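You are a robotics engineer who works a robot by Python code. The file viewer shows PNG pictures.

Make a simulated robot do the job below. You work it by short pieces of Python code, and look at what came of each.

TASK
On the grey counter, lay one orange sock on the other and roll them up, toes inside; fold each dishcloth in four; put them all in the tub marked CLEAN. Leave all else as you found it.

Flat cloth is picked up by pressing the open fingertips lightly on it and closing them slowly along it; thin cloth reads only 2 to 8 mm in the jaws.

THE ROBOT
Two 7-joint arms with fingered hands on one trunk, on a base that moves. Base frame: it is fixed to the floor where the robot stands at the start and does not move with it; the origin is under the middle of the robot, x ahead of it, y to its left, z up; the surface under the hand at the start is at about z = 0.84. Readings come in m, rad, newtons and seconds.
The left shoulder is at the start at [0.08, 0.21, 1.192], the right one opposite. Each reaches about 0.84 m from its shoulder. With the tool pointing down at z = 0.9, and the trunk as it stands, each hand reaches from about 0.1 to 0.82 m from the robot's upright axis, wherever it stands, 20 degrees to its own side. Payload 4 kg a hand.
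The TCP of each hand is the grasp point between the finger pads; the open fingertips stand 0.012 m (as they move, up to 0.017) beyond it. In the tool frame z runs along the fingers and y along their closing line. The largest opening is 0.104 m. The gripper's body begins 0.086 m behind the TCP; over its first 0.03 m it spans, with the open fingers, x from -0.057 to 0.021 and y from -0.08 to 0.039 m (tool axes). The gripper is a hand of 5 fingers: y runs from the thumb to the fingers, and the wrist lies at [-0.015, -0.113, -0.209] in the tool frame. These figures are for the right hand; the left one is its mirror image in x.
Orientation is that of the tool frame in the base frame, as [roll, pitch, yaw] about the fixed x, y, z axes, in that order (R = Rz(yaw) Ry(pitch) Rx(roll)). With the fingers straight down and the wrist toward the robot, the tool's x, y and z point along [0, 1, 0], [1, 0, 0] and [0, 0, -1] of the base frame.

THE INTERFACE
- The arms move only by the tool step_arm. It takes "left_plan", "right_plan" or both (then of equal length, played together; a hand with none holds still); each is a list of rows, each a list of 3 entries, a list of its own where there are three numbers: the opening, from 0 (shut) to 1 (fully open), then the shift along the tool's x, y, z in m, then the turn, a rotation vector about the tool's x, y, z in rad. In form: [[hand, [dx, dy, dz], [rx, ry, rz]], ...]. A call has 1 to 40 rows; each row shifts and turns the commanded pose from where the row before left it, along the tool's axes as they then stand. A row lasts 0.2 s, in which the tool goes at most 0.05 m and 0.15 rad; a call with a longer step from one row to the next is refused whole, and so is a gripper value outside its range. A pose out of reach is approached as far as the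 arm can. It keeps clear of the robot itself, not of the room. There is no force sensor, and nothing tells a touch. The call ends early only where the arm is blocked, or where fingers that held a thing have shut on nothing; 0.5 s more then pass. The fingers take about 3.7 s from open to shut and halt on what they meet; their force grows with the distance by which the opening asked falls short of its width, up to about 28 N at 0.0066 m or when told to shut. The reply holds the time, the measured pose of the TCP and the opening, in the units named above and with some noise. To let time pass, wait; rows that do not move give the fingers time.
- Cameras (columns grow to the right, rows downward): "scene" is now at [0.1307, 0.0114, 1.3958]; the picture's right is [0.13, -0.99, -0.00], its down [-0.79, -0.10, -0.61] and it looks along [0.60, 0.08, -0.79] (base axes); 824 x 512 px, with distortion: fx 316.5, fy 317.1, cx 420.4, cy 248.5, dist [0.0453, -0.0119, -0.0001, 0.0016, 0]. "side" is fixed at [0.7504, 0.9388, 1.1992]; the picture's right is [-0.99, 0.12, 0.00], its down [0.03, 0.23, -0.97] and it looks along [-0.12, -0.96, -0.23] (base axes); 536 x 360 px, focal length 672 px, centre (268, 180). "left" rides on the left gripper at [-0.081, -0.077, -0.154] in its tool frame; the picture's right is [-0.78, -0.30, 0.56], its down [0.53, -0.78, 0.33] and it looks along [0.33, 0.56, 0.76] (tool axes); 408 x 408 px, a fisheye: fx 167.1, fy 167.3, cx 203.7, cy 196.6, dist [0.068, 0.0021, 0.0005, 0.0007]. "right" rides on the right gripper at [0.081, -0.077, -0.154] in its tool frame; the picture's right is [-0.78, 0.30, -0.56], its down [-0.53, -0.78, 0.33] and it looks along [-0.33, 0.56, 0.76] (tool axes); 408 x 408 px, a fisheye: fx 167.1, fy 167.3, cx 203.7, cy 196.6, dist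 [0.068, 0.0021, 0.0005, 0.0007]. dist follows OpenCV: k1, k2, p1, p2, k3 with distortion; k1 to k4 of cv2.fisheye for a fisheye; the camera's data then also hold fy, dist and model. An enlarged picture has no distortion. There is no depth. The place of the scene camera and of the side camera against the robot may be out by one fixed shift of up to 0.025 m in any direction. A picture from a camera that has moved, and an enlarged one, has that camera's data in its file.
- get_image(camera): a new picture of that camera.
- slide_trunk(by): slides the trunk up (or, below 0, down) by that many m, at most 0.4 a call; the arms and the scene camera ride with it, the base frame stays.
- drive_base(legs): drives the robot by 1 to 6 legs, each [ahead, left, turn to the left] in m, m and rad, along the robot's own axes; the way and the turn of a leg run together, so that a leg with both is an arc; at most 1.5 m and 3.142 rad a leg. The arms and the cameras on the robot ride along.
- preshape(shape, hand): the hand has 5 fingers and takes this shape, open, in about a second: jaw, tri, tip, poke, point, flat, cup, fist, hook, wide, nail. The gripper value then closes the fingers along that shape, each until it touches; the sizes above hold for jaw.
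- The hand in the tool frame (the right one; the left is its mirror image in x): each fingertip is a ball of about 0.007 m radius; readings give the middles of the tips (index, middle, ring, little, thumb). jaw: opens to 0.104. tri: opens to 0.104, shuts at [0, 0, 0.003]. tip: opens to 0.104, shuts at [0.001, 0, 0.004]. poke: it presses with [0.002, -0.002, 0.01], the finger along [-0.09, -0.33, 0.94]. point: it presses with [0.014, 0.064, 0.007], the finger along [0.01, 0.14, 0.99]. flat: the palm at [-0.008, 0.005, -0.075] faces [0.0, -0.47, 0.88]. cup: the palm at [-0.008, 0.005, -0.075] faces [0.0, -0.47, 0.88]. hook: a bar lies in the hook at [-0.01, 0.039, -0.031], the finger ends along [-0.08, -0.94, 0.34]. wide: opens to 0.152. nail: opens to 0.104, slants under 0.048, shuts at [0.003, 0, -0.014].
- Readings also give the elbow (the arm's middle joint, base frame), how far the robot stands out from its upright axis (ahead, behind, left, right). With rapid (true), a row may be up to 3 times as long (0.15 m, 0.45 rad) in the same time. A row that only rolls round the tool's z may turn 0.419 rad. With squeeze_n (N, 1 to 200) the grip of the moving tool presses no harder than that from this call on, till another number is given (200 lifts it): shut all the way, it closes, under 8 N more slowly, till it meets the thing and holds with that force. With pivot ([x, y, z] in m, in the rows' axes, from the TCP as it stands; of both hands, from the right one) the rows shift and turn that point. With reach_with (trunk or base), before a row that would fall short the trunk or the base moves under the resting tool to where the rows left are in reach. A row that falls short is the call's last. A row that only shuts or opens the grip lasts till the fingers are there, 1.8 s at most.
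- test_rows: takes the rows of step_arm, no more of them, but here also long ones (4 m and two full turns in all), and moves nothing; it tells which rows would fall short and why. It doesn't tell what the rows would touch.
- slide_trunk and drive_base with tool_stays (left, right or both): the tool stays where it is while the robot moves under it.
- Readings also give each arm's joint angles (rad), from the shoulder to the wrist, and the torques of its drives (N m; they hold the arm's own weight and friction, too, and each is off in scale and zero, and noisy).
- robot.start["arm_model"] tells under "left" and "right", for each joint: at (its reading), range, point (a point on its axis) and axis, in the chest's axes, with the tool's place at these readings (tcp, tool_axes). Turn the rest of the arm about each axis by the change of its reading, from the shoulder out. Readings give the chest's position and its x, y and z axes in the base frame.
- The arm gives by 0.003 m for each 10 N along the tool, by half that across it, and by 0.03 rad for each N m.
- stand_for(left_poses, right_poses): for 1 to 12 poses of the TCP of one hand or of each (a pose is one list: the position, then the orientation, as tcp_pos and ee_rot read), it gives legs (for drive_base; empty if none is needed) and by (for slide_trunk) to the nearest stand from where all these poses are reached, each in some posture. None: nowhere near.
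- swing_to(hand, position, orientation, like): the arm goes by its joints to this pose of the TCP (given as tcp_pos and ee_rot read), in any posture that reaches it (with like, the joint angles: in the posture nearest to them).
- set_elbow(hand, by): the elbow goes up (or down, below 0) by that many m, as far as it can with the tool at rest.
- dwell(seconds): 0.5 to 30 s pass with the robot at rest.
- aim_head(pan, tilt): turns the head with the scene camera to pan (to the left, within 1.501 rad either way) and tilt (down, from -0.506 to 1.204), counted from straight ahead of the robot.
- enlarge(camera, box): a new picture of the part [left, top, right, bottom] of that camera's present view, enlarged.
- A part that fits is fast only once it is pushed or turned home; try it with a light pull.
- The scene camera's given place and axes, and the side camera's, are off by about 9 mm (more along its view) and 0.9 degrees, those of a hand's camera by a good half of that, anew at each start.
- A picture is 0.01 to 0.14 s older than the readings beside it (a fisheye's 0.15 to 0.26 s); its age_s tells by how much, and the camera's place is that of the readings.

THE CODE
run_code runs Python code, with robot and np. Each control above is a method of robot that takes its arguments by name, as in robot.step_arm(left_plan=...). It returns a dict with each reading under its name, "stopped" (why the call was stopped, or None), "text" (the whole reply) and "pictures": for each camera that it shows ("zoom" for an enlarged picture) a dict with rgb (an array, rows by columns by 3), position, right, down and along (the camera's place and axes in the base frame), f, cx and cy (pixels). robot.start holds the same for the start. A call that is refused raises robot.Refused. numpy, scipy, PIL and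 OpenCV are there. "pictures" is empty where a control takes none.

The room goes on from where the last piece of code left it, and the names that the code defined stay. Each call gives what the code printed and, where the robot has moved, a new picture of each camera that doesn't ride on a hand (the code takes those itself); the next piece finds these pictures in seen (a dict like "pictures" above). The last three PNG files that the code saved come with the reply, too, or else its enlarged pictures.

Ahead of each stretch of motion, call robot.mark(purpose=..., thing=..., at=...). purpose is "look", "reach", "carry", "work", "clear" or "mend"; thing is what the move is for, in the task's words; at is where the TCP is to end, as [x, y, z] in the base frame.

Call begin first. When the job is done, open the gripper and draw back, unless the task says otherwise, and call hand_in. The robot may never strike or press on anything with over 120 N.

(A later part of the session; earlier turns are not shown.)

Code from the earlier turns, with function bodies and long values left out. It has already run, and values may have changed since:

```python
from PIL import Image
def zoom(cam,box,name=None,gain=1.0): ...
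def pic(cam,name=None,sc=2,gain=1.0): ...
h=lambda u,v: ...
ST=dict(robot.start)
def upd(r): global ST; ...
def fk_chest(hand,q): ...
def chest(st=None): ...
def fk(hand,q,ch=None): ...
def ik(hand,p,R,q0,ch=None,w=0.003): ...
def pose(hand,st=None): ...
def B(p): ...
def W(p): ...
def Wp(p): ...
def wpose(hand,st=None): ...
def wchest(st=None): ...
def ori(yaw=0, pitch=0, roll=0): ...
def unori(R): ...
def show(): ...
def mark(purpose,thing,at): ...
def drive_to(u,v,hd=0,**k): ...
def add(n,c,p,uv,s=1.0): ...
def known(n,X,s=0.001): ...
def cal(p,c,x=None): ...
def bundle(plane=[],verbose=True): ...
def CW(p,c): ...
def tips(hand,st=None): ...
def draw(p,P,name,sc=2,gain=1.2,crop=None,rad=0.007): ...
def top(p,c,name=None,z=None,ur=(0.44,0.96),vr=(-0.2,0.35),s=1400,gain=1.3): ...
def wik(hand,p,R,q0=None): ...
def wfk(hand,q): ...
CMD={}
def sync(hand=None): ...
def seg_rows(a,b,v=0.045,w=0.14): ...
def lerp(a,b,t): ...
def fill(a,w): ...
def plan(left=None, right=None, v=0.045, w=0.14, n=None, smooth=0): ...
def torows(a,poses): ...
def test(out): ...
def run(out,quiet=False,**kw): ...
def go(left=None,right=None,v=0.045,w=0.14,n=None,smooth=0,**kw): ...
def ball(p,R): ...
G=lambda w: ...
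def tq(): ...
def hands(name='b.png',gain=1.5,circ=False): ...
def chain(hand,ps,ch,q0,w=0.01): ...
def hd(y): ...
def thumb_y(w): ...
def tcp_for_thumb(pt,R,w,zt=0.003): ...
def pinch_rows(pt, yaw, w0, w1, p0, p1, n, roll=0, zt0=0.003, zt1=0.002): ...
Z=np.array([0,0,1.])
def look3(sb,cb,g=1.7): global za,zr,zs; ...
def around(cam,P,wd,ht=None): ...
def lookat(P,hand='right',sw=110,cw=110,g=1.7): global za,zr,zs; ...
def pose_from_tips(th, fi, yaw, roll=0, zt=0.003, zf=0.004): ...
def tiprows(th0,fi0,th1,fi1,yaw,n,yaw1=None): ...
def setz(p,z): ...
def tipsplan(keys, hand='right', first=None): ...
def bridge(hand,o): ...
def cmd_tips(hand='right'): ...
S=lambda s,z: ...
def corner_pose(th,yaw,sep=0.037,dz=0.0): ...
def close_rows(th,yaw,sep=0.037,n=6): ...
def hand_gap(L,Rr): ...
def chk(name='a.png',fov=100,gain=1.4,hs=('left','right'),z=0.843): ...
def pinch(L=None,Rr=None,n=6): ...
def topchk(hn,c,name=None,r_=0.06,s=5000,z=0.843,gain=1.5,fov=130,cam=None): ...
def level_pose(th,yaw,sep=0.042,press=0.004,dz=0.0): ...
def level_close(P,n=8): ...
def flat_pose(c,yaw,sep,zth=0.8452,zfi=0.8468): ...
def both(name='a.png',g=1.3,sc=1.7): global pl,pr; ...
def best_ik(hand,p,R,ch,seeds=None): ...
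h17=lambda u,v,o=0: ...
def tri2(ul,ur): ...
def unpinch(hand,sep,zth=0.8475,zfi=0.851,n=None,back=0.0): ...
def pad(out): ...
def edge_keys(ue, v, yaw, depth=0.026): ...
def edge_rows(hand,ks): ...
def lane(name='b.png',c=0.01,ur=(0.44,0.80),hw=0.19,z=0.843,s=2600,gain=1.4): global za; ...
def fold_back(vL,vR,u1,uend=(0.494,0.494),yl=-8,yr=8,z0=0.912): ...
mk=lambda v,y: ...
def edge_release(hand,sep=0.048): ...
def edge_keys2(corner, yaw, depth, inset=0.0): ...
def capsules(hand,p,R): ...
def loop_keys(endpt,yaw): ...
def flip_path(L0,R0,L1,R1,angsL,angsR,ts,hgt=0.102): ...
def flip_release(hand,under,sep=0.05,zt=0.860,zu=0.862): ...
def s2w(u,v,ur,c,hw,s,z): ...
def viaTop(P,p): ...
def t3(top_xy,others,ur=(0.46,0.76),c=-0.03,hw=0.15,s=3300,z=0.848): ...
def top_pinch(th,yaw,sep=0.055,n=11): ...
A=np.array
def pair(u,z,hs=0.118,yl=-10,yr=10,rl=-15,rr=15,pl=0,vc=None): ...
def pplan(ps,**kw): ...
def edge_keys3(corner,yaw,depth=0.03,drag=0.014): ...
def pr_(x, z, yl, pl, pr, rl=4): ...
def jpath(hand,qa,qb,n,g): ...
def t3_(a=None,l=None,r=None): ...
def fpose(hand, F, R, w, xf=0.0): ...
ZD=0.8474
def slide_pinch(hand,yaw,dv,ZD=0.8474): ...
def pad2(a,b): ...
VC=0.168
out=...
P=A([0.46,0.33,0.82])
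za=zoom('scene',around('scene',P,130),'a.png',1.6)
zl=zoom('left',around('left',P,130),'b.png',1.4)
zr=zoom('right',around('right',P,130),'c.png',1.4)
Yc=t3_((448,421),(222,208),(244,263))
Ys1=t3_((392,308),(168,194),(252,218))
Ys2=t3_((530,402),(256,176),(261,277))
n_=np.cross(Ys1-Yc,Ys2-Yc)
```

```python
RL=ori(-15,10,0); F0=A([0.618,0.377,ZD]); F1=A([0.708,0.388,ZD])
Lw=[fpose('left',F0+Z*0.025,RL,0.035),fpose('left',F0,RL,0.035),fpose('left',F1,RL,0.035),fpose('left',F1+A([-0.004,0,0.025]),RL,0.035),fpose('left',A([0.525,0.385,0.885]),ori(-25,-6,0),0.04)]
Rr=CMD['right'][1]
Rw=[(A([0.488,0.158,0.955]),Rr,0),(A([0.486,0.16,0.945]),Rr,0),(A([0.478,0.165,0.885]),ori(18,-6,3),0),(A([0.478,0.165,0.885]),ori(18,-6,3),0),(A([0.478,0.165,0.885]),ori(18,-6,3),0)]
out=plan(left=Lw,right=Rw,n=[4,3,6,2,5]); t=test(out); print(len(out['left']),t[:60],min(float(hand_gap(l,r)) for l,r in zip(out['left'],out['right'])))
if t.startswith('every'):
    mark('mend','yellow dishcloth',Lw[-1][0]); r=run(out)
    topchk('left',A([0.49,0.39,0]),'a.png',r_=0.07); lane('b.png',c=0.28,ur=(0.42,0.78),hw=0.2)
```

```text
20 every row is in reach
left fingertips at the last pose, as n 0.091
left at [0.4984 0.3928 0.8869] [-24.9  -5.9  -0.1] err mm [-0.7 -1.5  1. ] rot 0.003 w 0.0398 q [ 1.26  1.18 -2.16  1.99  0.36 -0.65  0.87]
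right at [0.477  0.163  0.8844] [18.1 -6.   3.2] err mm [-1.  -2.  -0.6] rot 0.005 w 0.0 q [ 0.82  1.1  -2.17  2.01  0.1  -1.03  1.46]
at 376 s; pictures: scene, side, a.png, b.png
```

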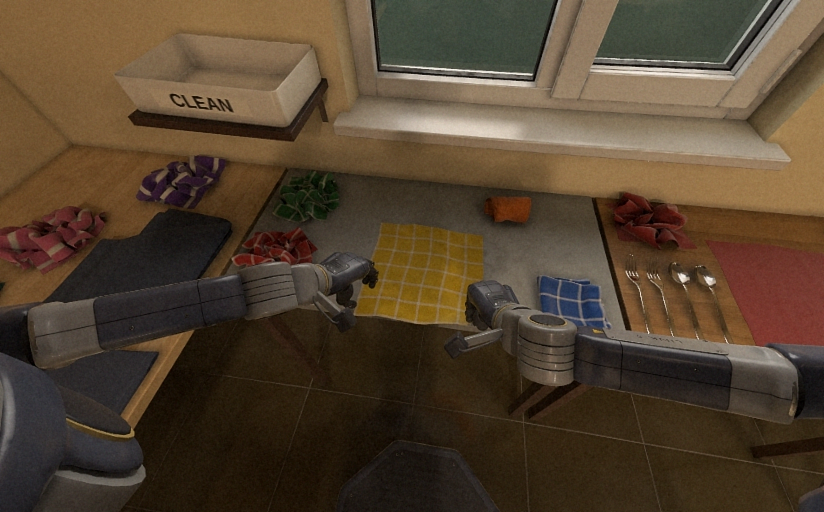

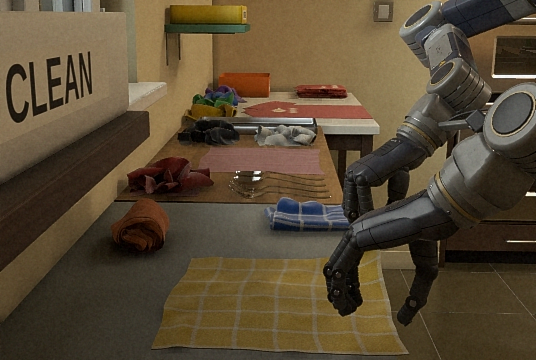

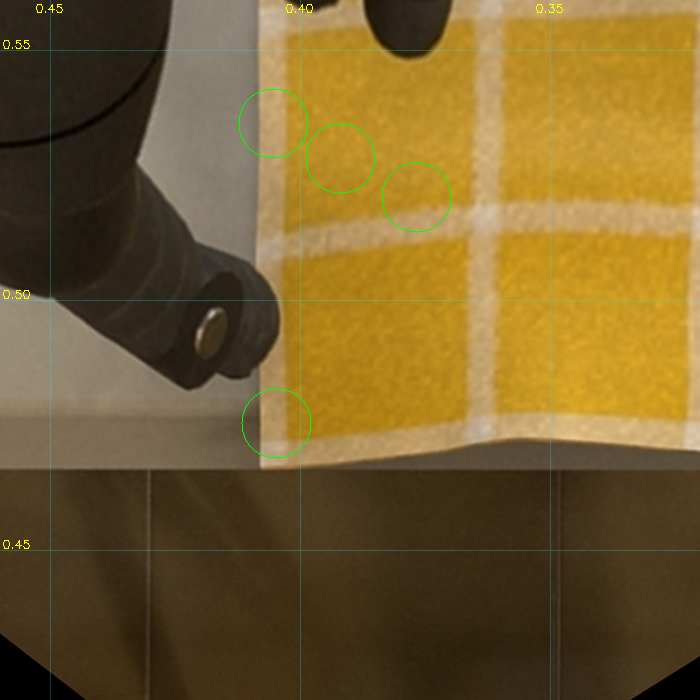

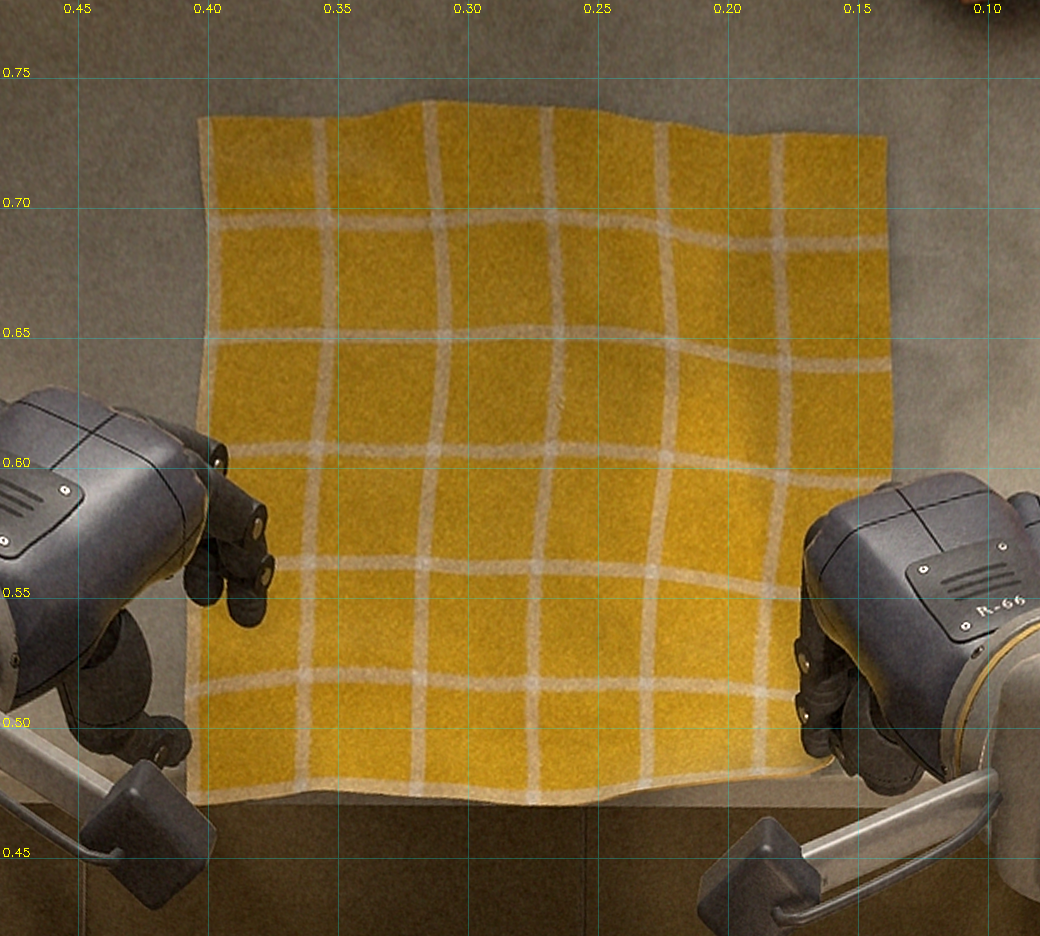

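```python
def under_keys(c,yaw,uf=0.492,uo=0.450):
    d=hd(yaw); c=A([c[0],c[1],0.]); L=lambda u,z: setz(c+d*(u-c[0])/d[0],z); ue=0.4725+0.0155*d[0]
    return [(L(uo,0.833),L(uf,0.8480),yaw,0),(L(0.466,0.8335),L(uf-0.001,0.8480),yaw,3),(L(0.470,0.8392),L(ue+0.002,0.8480),yaw,2),(L(0.4725,0.8435),L(ue,0.8485),yaw,2)]
ks=under_keys([0.468,0.402],-25); P,rows=edge_rows('left',ks)
o=plan(left=[(P[0]+Z*0.02,P[1],P[2]),P],n=[2,3])['left']+rows; o.append((o[-1][0],o[-1][1],0))
t=test({'left':o}); print(len(o),t[:100],unori(P[1]),[unori(x[1])[1].round() for x in rows])
if t.startswith('every'):
    mark('mend','yellow dishcloth',o[-1][0]); r=run({'left':o})
    r=go(left=[(CMD['left'][0]+A([0.002,-0.002,0.03]),ori(-20,-10,0),0)],n=[3])
    zl=zoom('left',around('left',wpose('left')[0],110),'a.png',1.6)
```

```text
14 every row is in reach
left fingertips at the last pose, as now bent (base frame): [[0.549, 0.302, 0. [-25.     -19.1121   0.    ] [np.float64(-21.0), np.float64(-23.0), np.float64(-26.0), np.float64(-30.0), np.float64(-28.0), np.float64(-26.0), np.float64(-24.0), np.float64(-21.0)]
left at [0.4782 0.3956 0.851 ] [-25.  -20.9  -0.1] err mm [-0.7 -1.3  1.5] rot 0.003 w 0.0069 q [ 1.39  1.14 -2.52  1.9  -0.79 -0.48  1.81]
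left at [0.4797 0.3936 0.8806] [-20.2 -10.    0. ] err mm [-1.2 -1.3  1.1] rot 0.004 w 0.0067 q [ 1.09  1.38 -2.44  2.04 -0.21 -0.71  1.7 ]
at 381 s; pictures: scene, side, a.png
```

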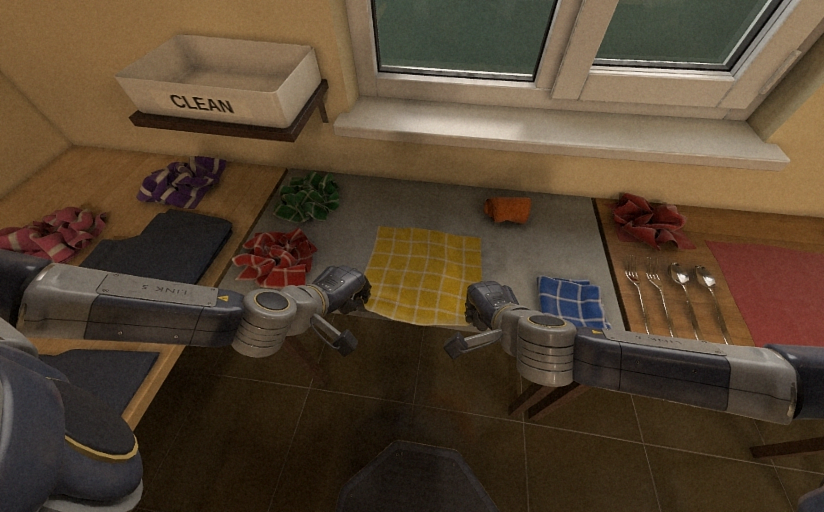

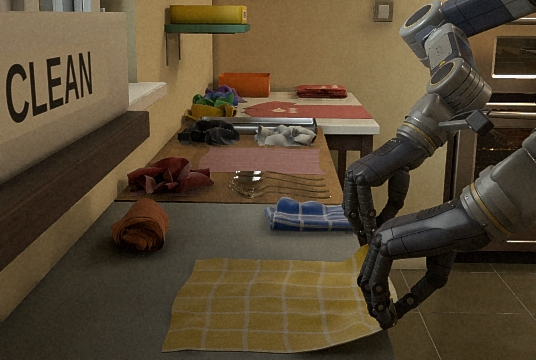

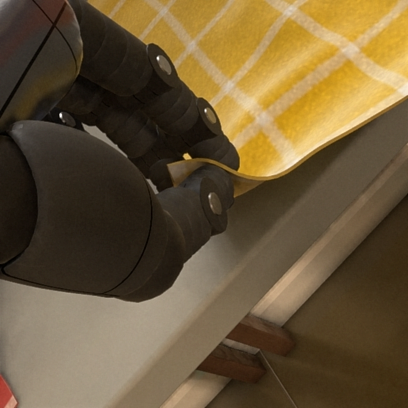

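```python
VC=0.172; HS=0.118
ps=[pair(0.485,0.97,HS-0.001,-15,15,-5,5,-4,0.262),pair(0.47,1.08,HS,-10,10,-12,12,0,0.20),pair(0.44,1.11,HS,-10,10,-15,15,0,VC+0.005),pair(0.425,1.06,HS,-10,10,-15,15,0,VC),pair(0.44,0.99,HS,-10,10,-15,15,0,VC)]
out=pplan(ps,n=[3,4,2,2,3],smooth=1); t=test(out); print(t[:200])
if t.startswith('every'):
    mark('work','yellow dishcloth',out['right'][-1][0]); r=run(out)
    za=zoom('scene',around('scene',A([0.45,VC,0.9]),260),'a.png',1.5)
```

```text
every row is in reach
left fingertips at the last pose, as now bent (base frame): [[0.485, 0.212, 0.989], [0.486, 0.229, 0.986], [0.491, 0.245, 0.984], [0.497, 0.262, 0.991], [0.477, 0.221, 0.992]]
ri
left at [0.4404 0.2884 0.9909] [-10.1   0.2 -14.9] err mm [ 0.4 -1.6  0.9] rot 0.004 w 0.0067 q [ 0.97  1.13 -1.84  2.3   0.53 -1.23  1.34]
right at [0.4394 0.0512 0.9897] [10.   0.1 15.1] err mm [-0.6 -2.8 -0.3] rot 0.003 w 0.0 q [ 1.47  1.36 -1.94  2.31  0.82 -0.83  0.97]
at 386 s; pictures: scene, side, a.png
```

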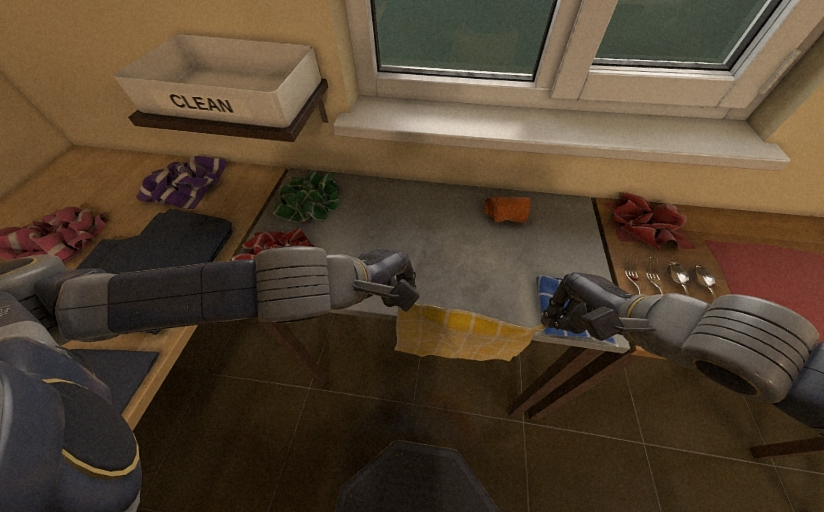

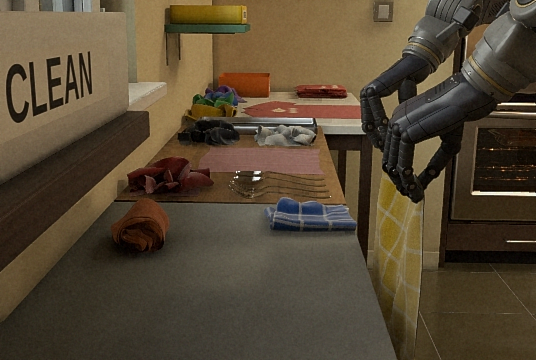

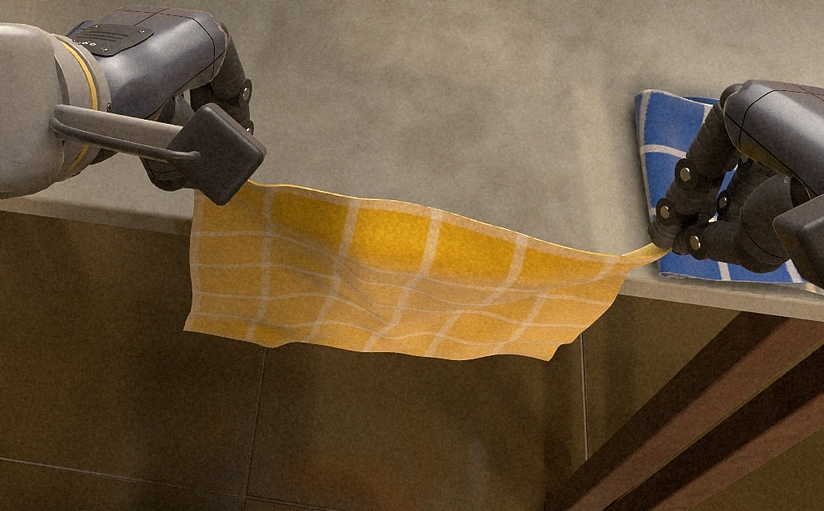

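```python
VC=0.179; HS=0.1205
out=pplan([pair(0.48,0.945,HS,-10,8,-10,10),pair(0.55,0.915,HS,-10,8,-5,5),pair(0.70,0.908,HS,-10,8,0,0)],n=[3,4,8],smooth=1)
t=test(out); print(t[:100])
if t.startswith('every'):
    mark('work','yellow dishcloth',out['right'][-1][0]); r=run(out)
    lane('a.png',c=VC,ur=(0.44,0.78),hw=0.19); both('b.png')
```

```text
every row is in reach
left fingertips at the last pose, as now bent (base frame): [[0.744, 0.185, 0.
left at [0.6995 0.2983 0.9085] [-10.    0.    0.1] err mm [-0.5 -1.2  0.5] rot 0.002 w 0.0067 q [ 0.42  1.24 -1.67  1.23  0.78 -0.9   0.9 ]
right at [0.6995 0.0565 0.9079] [ 8.2 -0.1 -0. ] err mm [-0.5 -2.  -0.1] rot 0.004 w 0.0006 q [ 0.65  1.27 -1.74  1.29  0.87 -0.81  0.78]
at 391 s; pictures: scene, side, a.png, b.png
```

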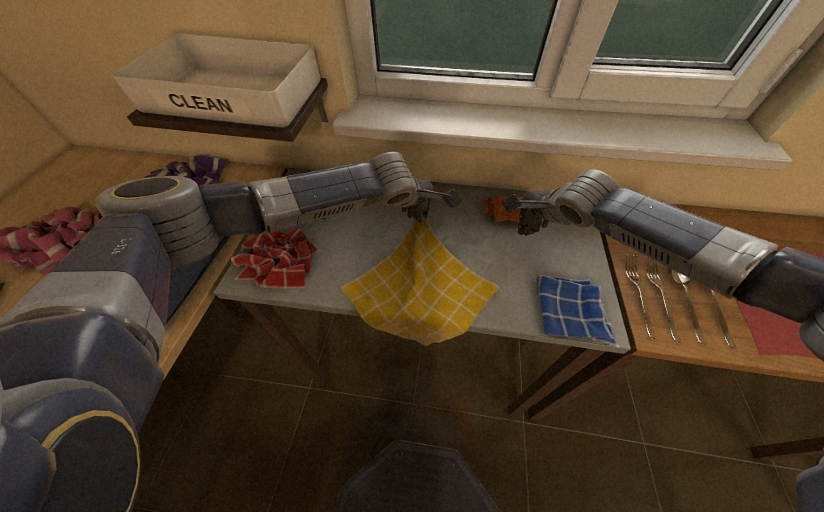

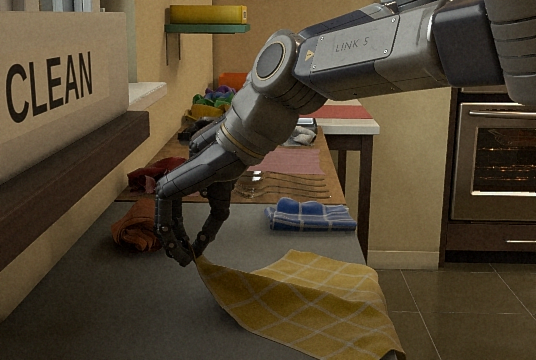

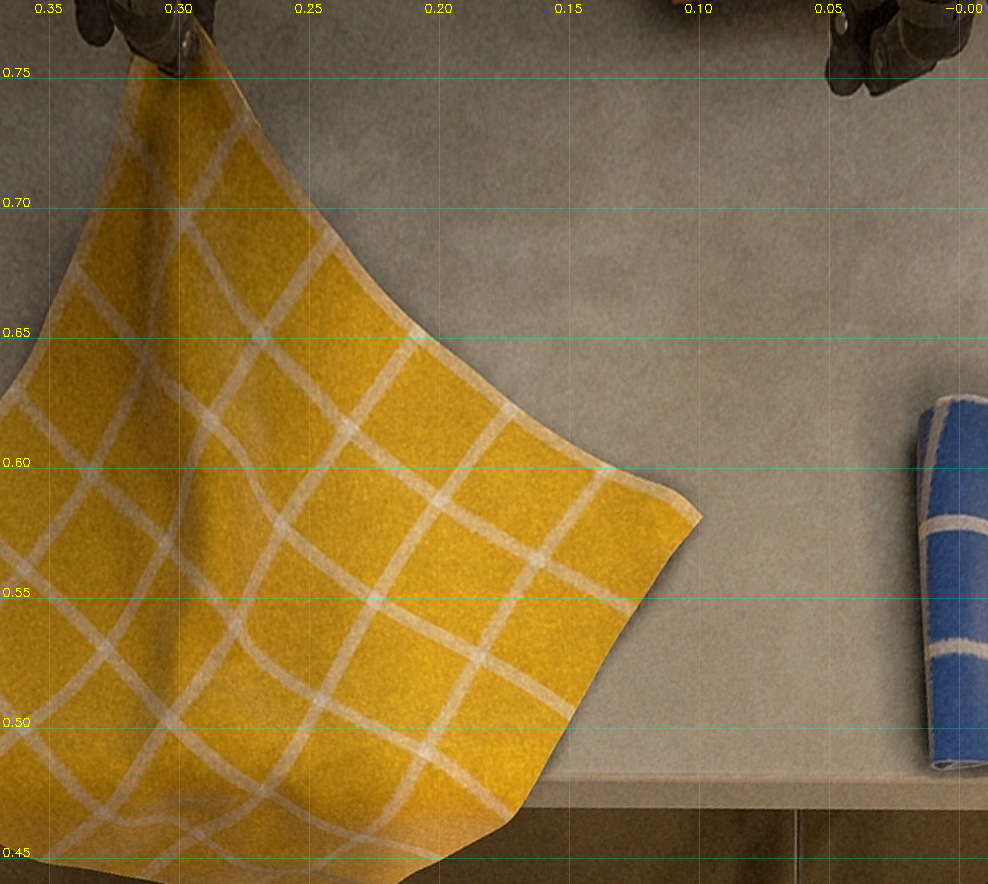

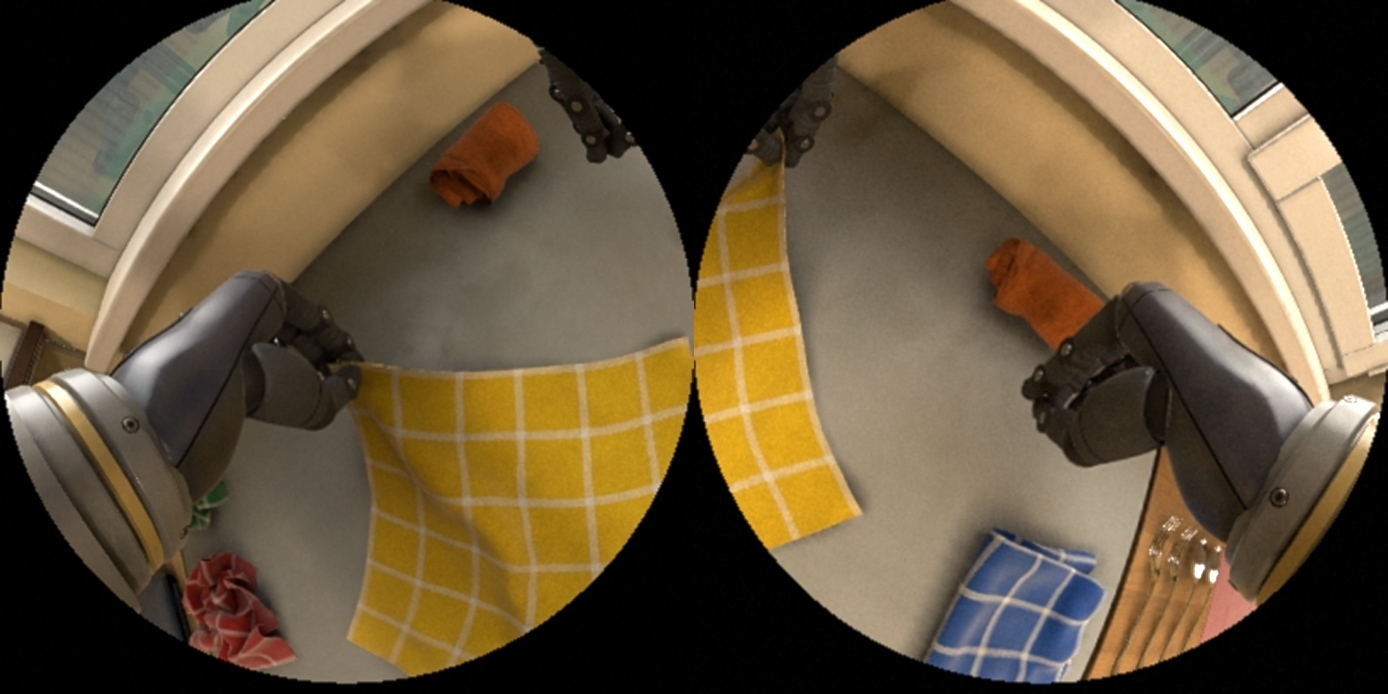

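```python
def frow(hn,F,yaw,w=0.03,p=12,roll=0,xf=0): return fpose(hn,A(F),ori(yaw,p,roll),w,xf)
Rw=[frow('right',[0.575,0.126,0.875],15),frow('right',[0.575,0.126,ZD],15),frow('right',[0.64,0.085,ZD],28),frow('right',[0.714,0.070,ZD],42)]
Lc=CMD['left']; Lw=[Lc,(A([0.702,0.299,0.90]),Lc[1],0),(A([0.707,0.299,0.88]),ori(-5,0,0),0),(A([0.713,0.299,0.859]),ori(5,0,0),0)]
out=plan(left=Lw,right=Rw,n=[4,3,4,4]); t=test(out); print(len(out['left']),t[:100],min(float(hand_gap(l,r)) for l,r in zip(out['left'],out['right'])))
```

```text
15 every row is in reach
left fingertips at the last pose, as now bent (base frame): [[0.759, 0.185, 0. 0.033
at 391 s; pictures: scene, side
```

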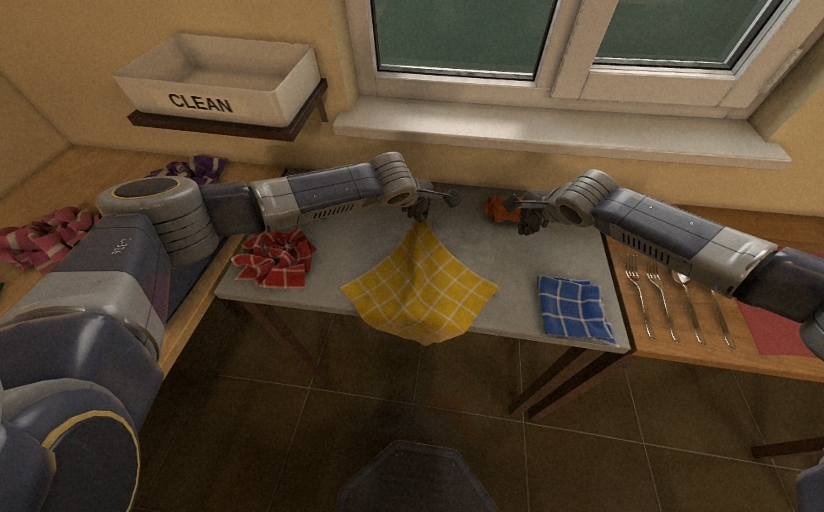

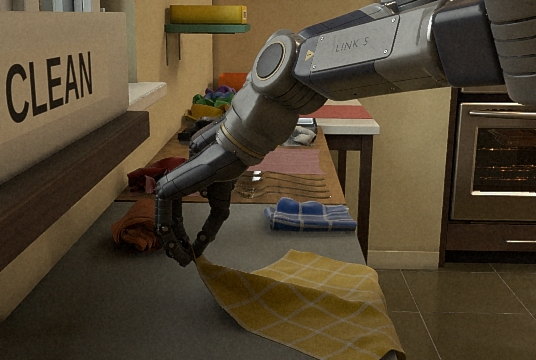

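```python
mark('mend','yellow dishcloth',Rw[-1][0]); r=run(out)
lane('a.png',c=0.2,ur=(0.42,0.78),hw=0.21)
```

```text
left at [0.7121 0.2977 0.8597] [4.8 0.1 0.1] err mm [-0.9 -1.3  0.7] rot 0.004 w 0.0067 q [ 0.28  1.14 -1.67  1.04  0.61 -0.95  1.2 ]
right at [0.6979 0.0553 0.857 ] [42.1 11.6 -0.2] err mm [ 1.2 -2.5  1.3] rot 0.008 w 0.0317 q [ 0.48  1.23 -1.68  0.85  1.56 -0.84 -0.41]
at 395 s; pictures: scene, side, a.png
```

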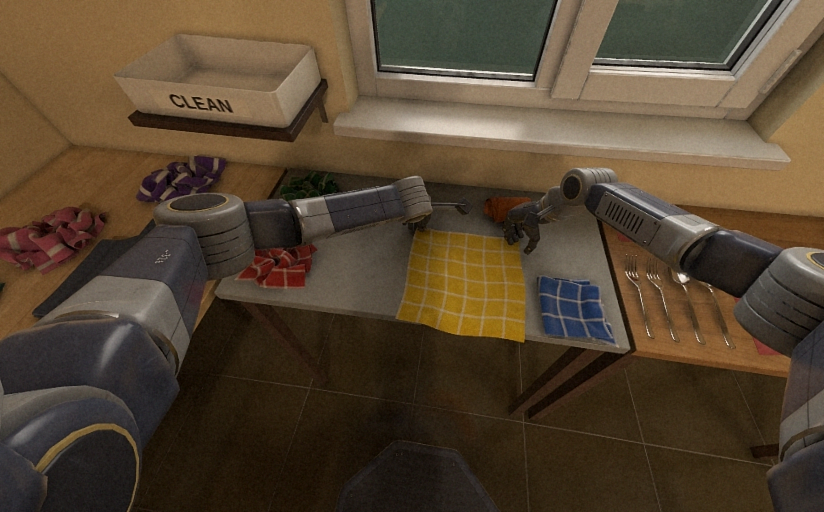

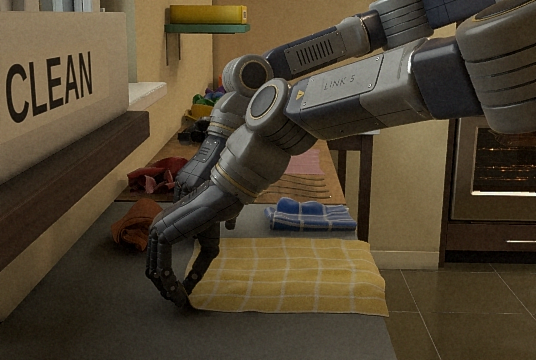

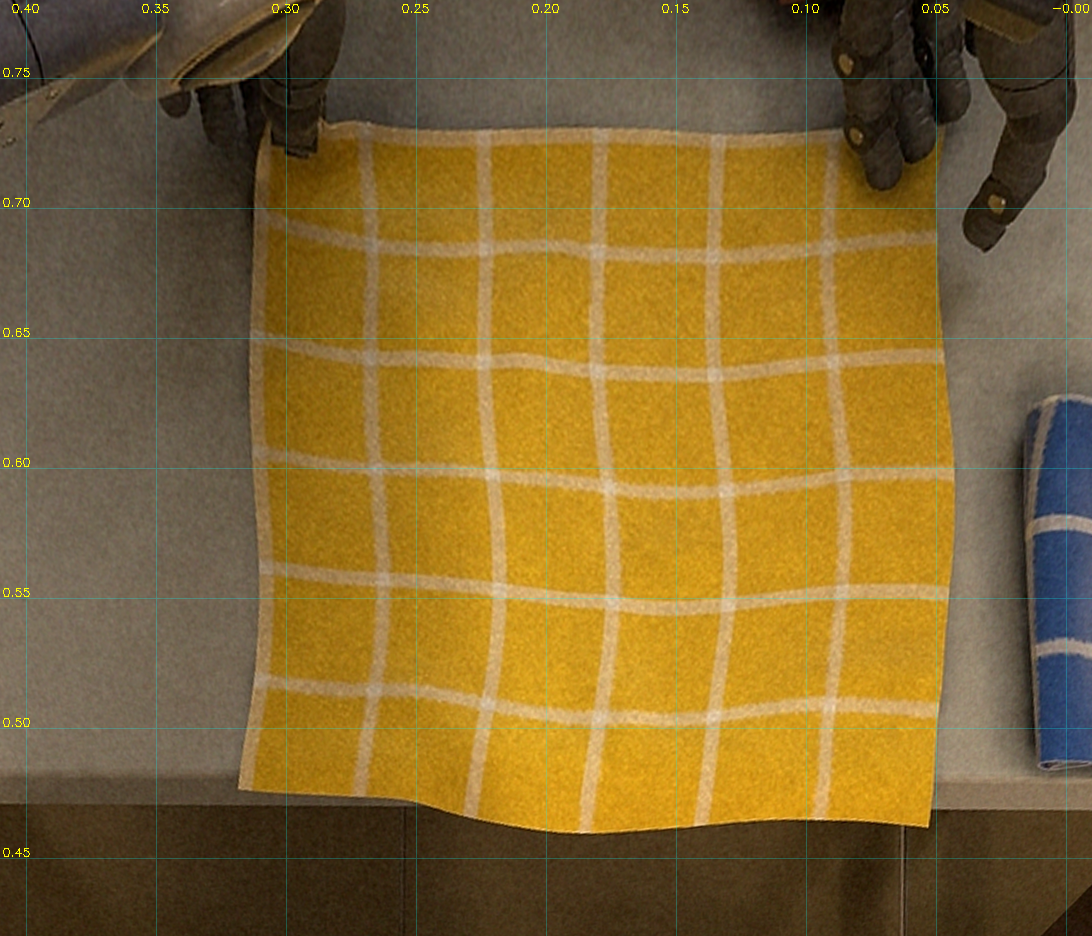

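```python
def under_keys2(F,yaw,uf,uo):
    # F: final place of the fingers; uf: where they touch down; uo: where the thumb goes down
    d=hd(yaw); c=A([F[0],F[1],0.]); L=lambda u,z: setz(c+d*(u-c[0])/d[0],z); ue=0.4725+0.0155*d[0]
    ks=[(L(uo,0.832),L(uf,0.8477),yaw,0)]
    if uo<0.464: ks.append((L(0.467,0.8325),L(uf-0.0005,0.8477),yaw,2))
    if uf>ue+0.007: ks.append((L(0.468,0.834),L(ue+0.005,0.8477),yaw,3))
    return ks+[(L(0.470,0.8392),L(ue+0.002,0.8479),yaw,2),(L(0.4725,0.8435),L(ue,0.8485),yaw,2)]
PL,rowsL=edge_rows('left',under_keys2([0.4875,0.298],-15,0.502,0.461)); PR,rowsR=edge_rows('right',under_keys2([0.4875,0.073],15,0.491,0.448))
oL=flip_release('left','fingers',sep=0.04,zt=0.851,zu=0.853); p,R,g=oL[-1]; oL+=[(p+Z*0.015,R,g),(p+A([-0.005,0,0.035]),R,g)]
p,R,g=CMD['right']; oR=[CMD['right']]*(len(oL)-2)+[(p+Z*0.015,R,g),(p+A([-0.005,0,0.035]),R,g)]
c0=dict(CMD); CMD['left'],CMD['right']=oL[-1],oR[-1]
o2=plan(left=[(PL[0]+A([0.0,0,0.045]),PL[1],PL[2])],right=[(PR[0]+A([0.0,0,0.045]),PR[1],PR[2])]); CMD.update(c0)
out={'left':oL+o2['left'],'right':oR+o2['right']}; t=test(out); print(len(out['left']),t[:200],min(float(hand_gap(l,r)) for l,r in zip(out['left'],out['right'])),hand_gap(rowsL[-1],rowsR[-1]))
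if t.startswith('every'):
    mark('reach','yellow dishcloth',rowsR[-1][0]); r=run(out)
    a=topchk('left',A([0.48,0.30,0]),r_=0.055); b=topchk('right',A([0.48,0.07,0]),r_=0.055); Image.fromarray(np.hstack([a,b])).save('a.png'); lane('b.png',c=0.18,ur=(0.42,0.78),hw=0.19)
```

```text
16 every row is in reach
left fingertips at the last pose, as now bent (base frame): [[0.526, 0.216, 0.89], [0.529, 0.233, 0.89], [0.534, 0.248, 0.892], [0.537, 0.264, 0.903], [0.518, 0.224, 0.891]]
righ 0.07 0.081
left at [0.4792 0.299  0.8896] [-15.2 -21.7   0. ] err mm [-1.5 -0.8  1.3] rot 0.004 w 0.0291 q [ 0.96  0.98 -2.39  2.03 -0.47 -1.12  1.66]
right at [0.4668 0.0651 0.8883] [ 15.2 -20.5   0.1] err mm [-2.  -2.8 -0. ] rot 0.006 w 0.0322 q [ 1.87  0.81 -2.51  2.09 -0.3  -0.58  0.92]
at 399 s; pictures: scene, side, a.png, b.png
```

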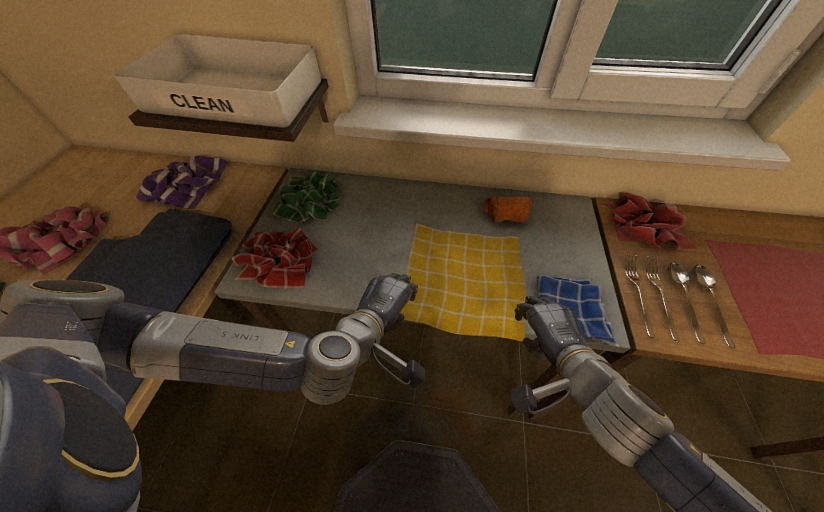

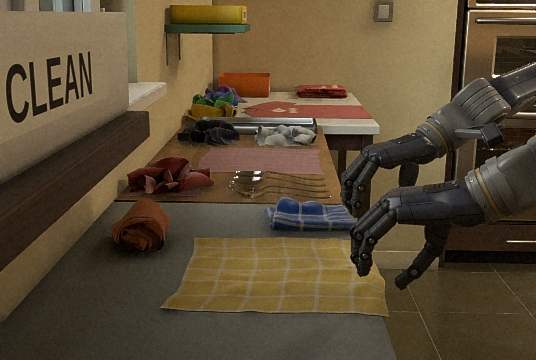

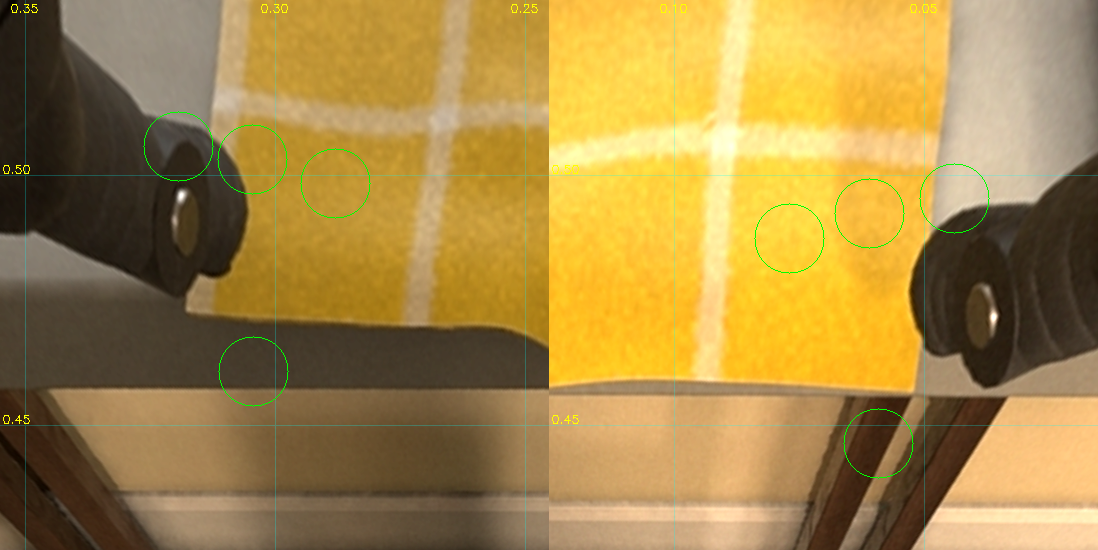

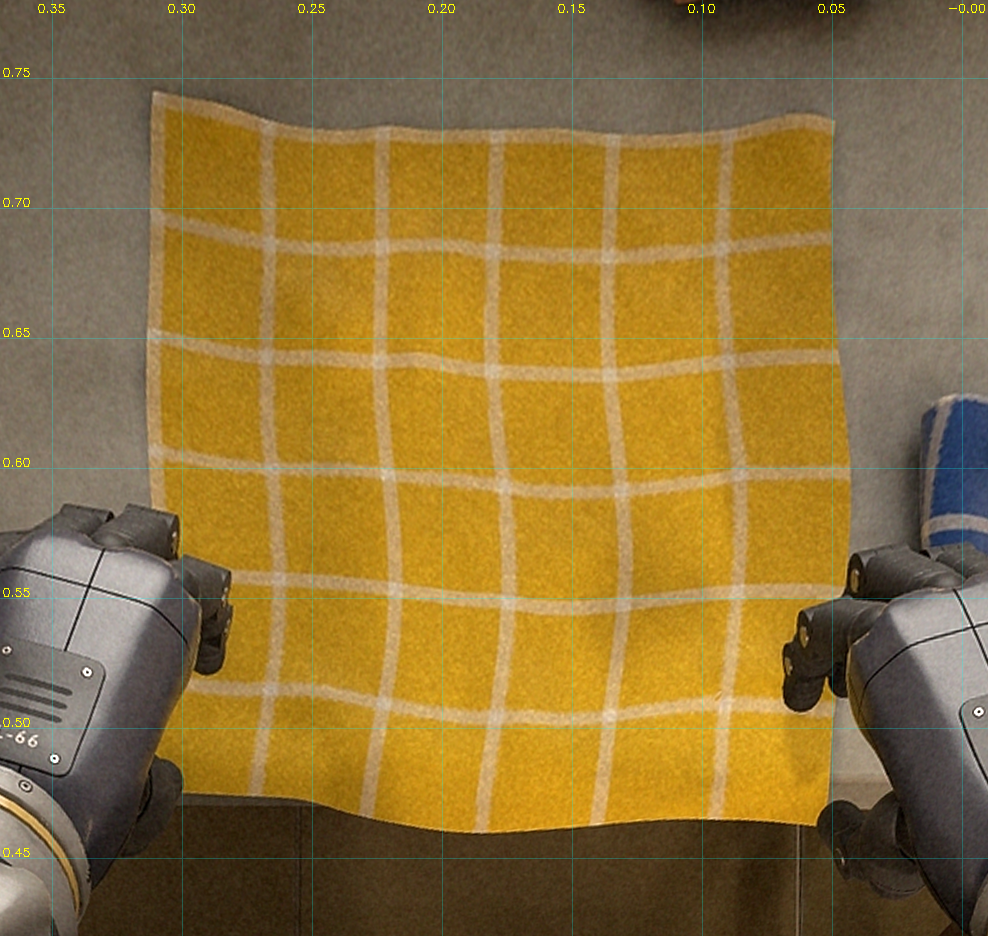

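```python
ks=under_keys2([0.4875,0.074],15,0.493,0.446); d=hd(15)
ks[0]=(setz(ks[0][0],0.8265),)+ks[0][1:]; ks[1]=(setz(ks[1][0]-d*0.006,0.8305),)+ks[1][1:]
PR,rowsR=edge_rows('right',ks)
o1=plan(left=[PL],right=[PR],n=[4]); o2=pad2(rowsL,rowsR)
out={k:o1[k]+o2[k]+[(o2[k][-1][0],o2[k][-1][1],0)] for k in o1}
t=test(out); print(len(out['left']),t[:200])
if t.startswith('every'):
    r=run(out)
    r=run(pplan([pair(0.484,0.882,0.112,-12,12,0,0,-10,0.186)],n=[3]))
    zl=zoom('left',around('left',wpose('left')[0],100),'a.png',1.5); zr=zoom('right',around('right',wpose('right')[0],100),'b.png',1.4)
```

```text
14 right hand would fall short: row 3, 4 (row 3: joint 1, 3 at its end (1 is at the shoulder); short by 0.013 m and 0.017 rad; another posture of the arm reaches the last pose; with reach_with the robot
at 399 s; pictures: scene, side
```

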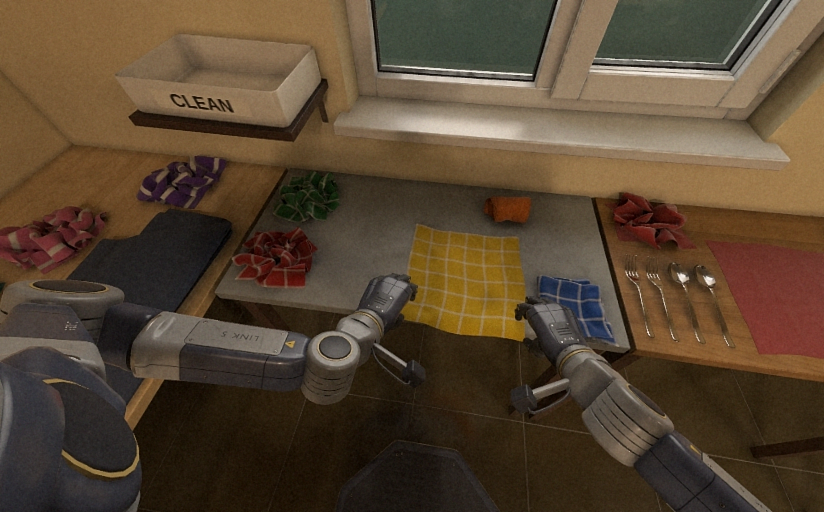

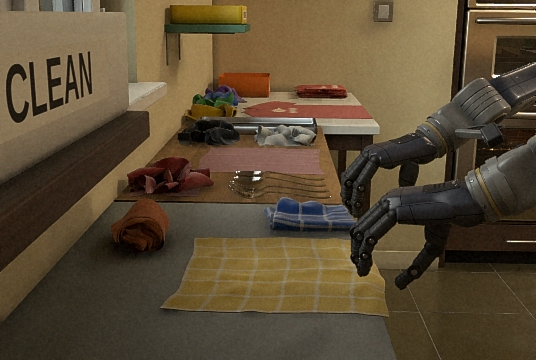

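```python
best=None
for yr,z0,uf in[(15,0.829,0.494),(8,0.828,0.494),(25,0.828,0.494),(0,0.828,0.494),(15,0.831,0.494)]:
    ks=under_keys2([0.4875,0.074],yr,uf,0.445); d=hd(yr)
    ks[0]=(setz(ks[0][0],z0),)+ks[0][1:]; ks[1]=(setz(ks[1][0]-d*0.006,0.832),)+ks[1][1:]
    PR,rowsR=edge_rows('right',ks)
    o1=plan(left=[PL],right=[PR],n=[4]); o2=pad2(rowsL,rowsR)
    out={k:o1[k]+o2[k]+[(o2[k][-1][0],o2[k][-1][1],0)] for k in o1}
    t=test(out); print(yr,z0,len(out['left']),t[:130].replace('\n','|'))
    if t.startswith('every') and best is None: best=out
```

```text
15 0.829 14 right hand would fall short: row 4 (row 4: joint 1, 3 at its end (1 is at the shoulder); short by 0.011 m and 0.0 rad; another pos
8 0.828 14 right hand would fall short: row 3, 4 (row 3: joint 3 at its end (1 is at the shoulder); short by 0.012 m and 0.035 rad; another p
25 0.828 16 every row is in reach|left fingertips at the last pose, as now bent (base frame): [[0.535, 0.212, 0.854], [0.541, 0.228, 0.854], [
0 0.828 14 right hand would fall short: row 3, 4 (row 3: joint 3 at its end (1 is at the shoulder); short by 0.013 m and 0.07 rad; another po
15 0.831 14 right hand would fall short: row 7 (row 7: joint 3 at its end (1 is at the shoulder); short by 0.003 m and 0.052 rad; another post
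at 399 s; pictures: scene, side
```

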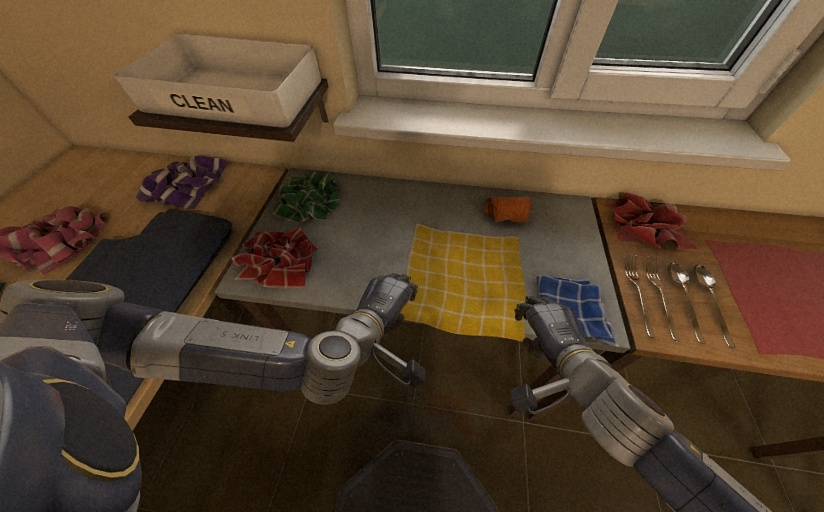

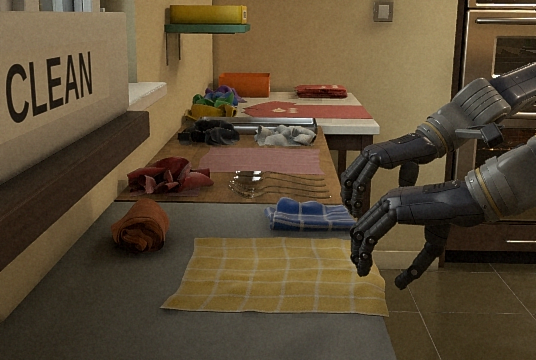

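```python
r=run(best)
if not r['stopped']:
    r=run(pplan([pair(0.484,0.882,0.113,-12,20,0,0,-10,0.185)],n=[3]))
    zl=zoom('left',around('left',wpose('left')[0],100),'a.png',1.5); zr=zoom('right',around('right',wpose('right')[0],100),'b.png',1.4)
```

```text
left at [0.4785 0.2983 0.8507] [-14.8 -20.9  -0.1] err mm [-0.7 -1.9  1.2] rot 0.004 w 0.0056 q [ 1.    0.89 -2.44  1.91 -0.55 -1.05  1.69]
right at [0.4778 0.0681 0.8488] [ 24.8 -21.1   0.2] err mm [-1.1 -1.8 -0.7] rot 0.008 w 0.0051 q [ 1.44  1.04 -2.49  1.9  -0.68 -0.48  1.62]
left at [0.4836 0.2961 0.8826] [-12.2 -10.    0.2] err mm [-0.4 -1.9  0.6] rot 0.005 w 0.0056 q [ 0.87  0.96 -2.18  2.01 -0.08 -1.18  1.45]
right at [0.4842 0.0705 0.8815] [ 20.1 -10.    0.2] err mm [ 0.2 -1.5 -0.5] rot 0.004 w 0.0038 q [ 1.12  1.28 -2.36  2.04 -0.11 -0.74  1.52]
at 405 s; pictures: scene, side, a.png, b.png
```

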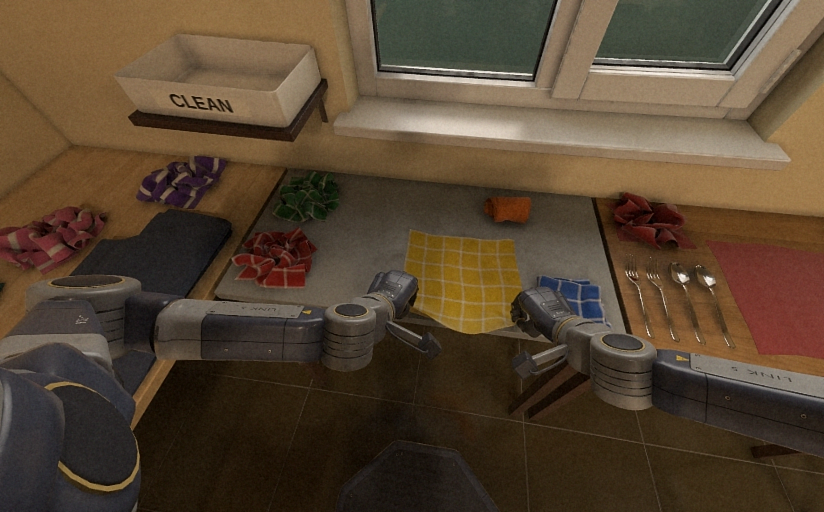

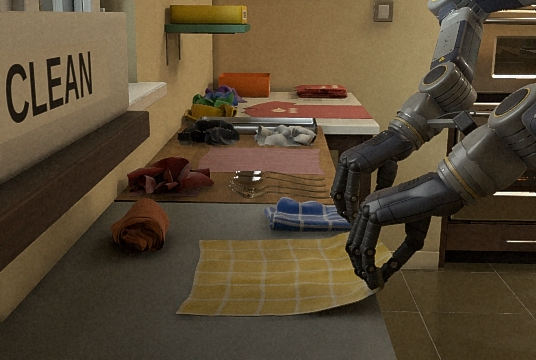

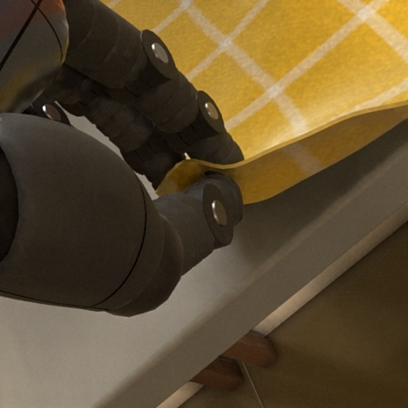

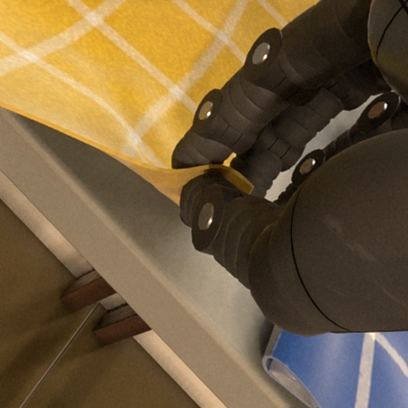

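```python
VC=0.184; HS=0.116
out=pplan([pair(0.50,0.925,HS,-10,14,0,0,-6),pair(0.53,0.953,HS,-6,8,0,0,0),pair(0.555,0.953,HS,-4,5,0,0,5)],n=[3,2,2])
t=test(out); print(t[:100],min(float(hand_gap(l,r)) for l,r in zip(out['left'],out['right'])))
if t.startswith('every'):
    mark('work','yellow dishcloth',[0.67,VC-HS,0.86]); r=run(out)
    zs=zoom('side',around('side',A([0.61,0.28,0.89]),230),'a.png',1.9)
    a=topchk('left',A([0.69,0.29,0]),r_=0.07,s=3500); b=topchk('right',A([0.69,0.08,0]),r_=0.07,s=3500); Image.fromarray(np.hstack([a,b])).save('b.png')
    lane('c.png',c=0.18,ur=(0.48,0.78),hw=0.19)
```

```text
every row is in reach
left fingertips at the last pose, as now bent (base frame): [[0.599, 0.207, 0. 0.018
left at [0.5544 0.2988 0.9535] [-3.9  5.1  0. ] err mm [-0.6 -1.2  0.5] rot 0.002 w 0.0056 q [ 0.61  1.15 -1.63  1.82  0.64 -1.39  1.18]
right at [0.5549 0.0668 0.9526] [5.3 4.8 0.1] err mm [-0.1 -1.2 -0.4] rot 0.006 w 0.0038 q [ 0.76  1.66 -2.05  1.89  0.88 -0.88  1.38]
at 408 s; pictures: scene, side, a.png, b.png, c.png
```

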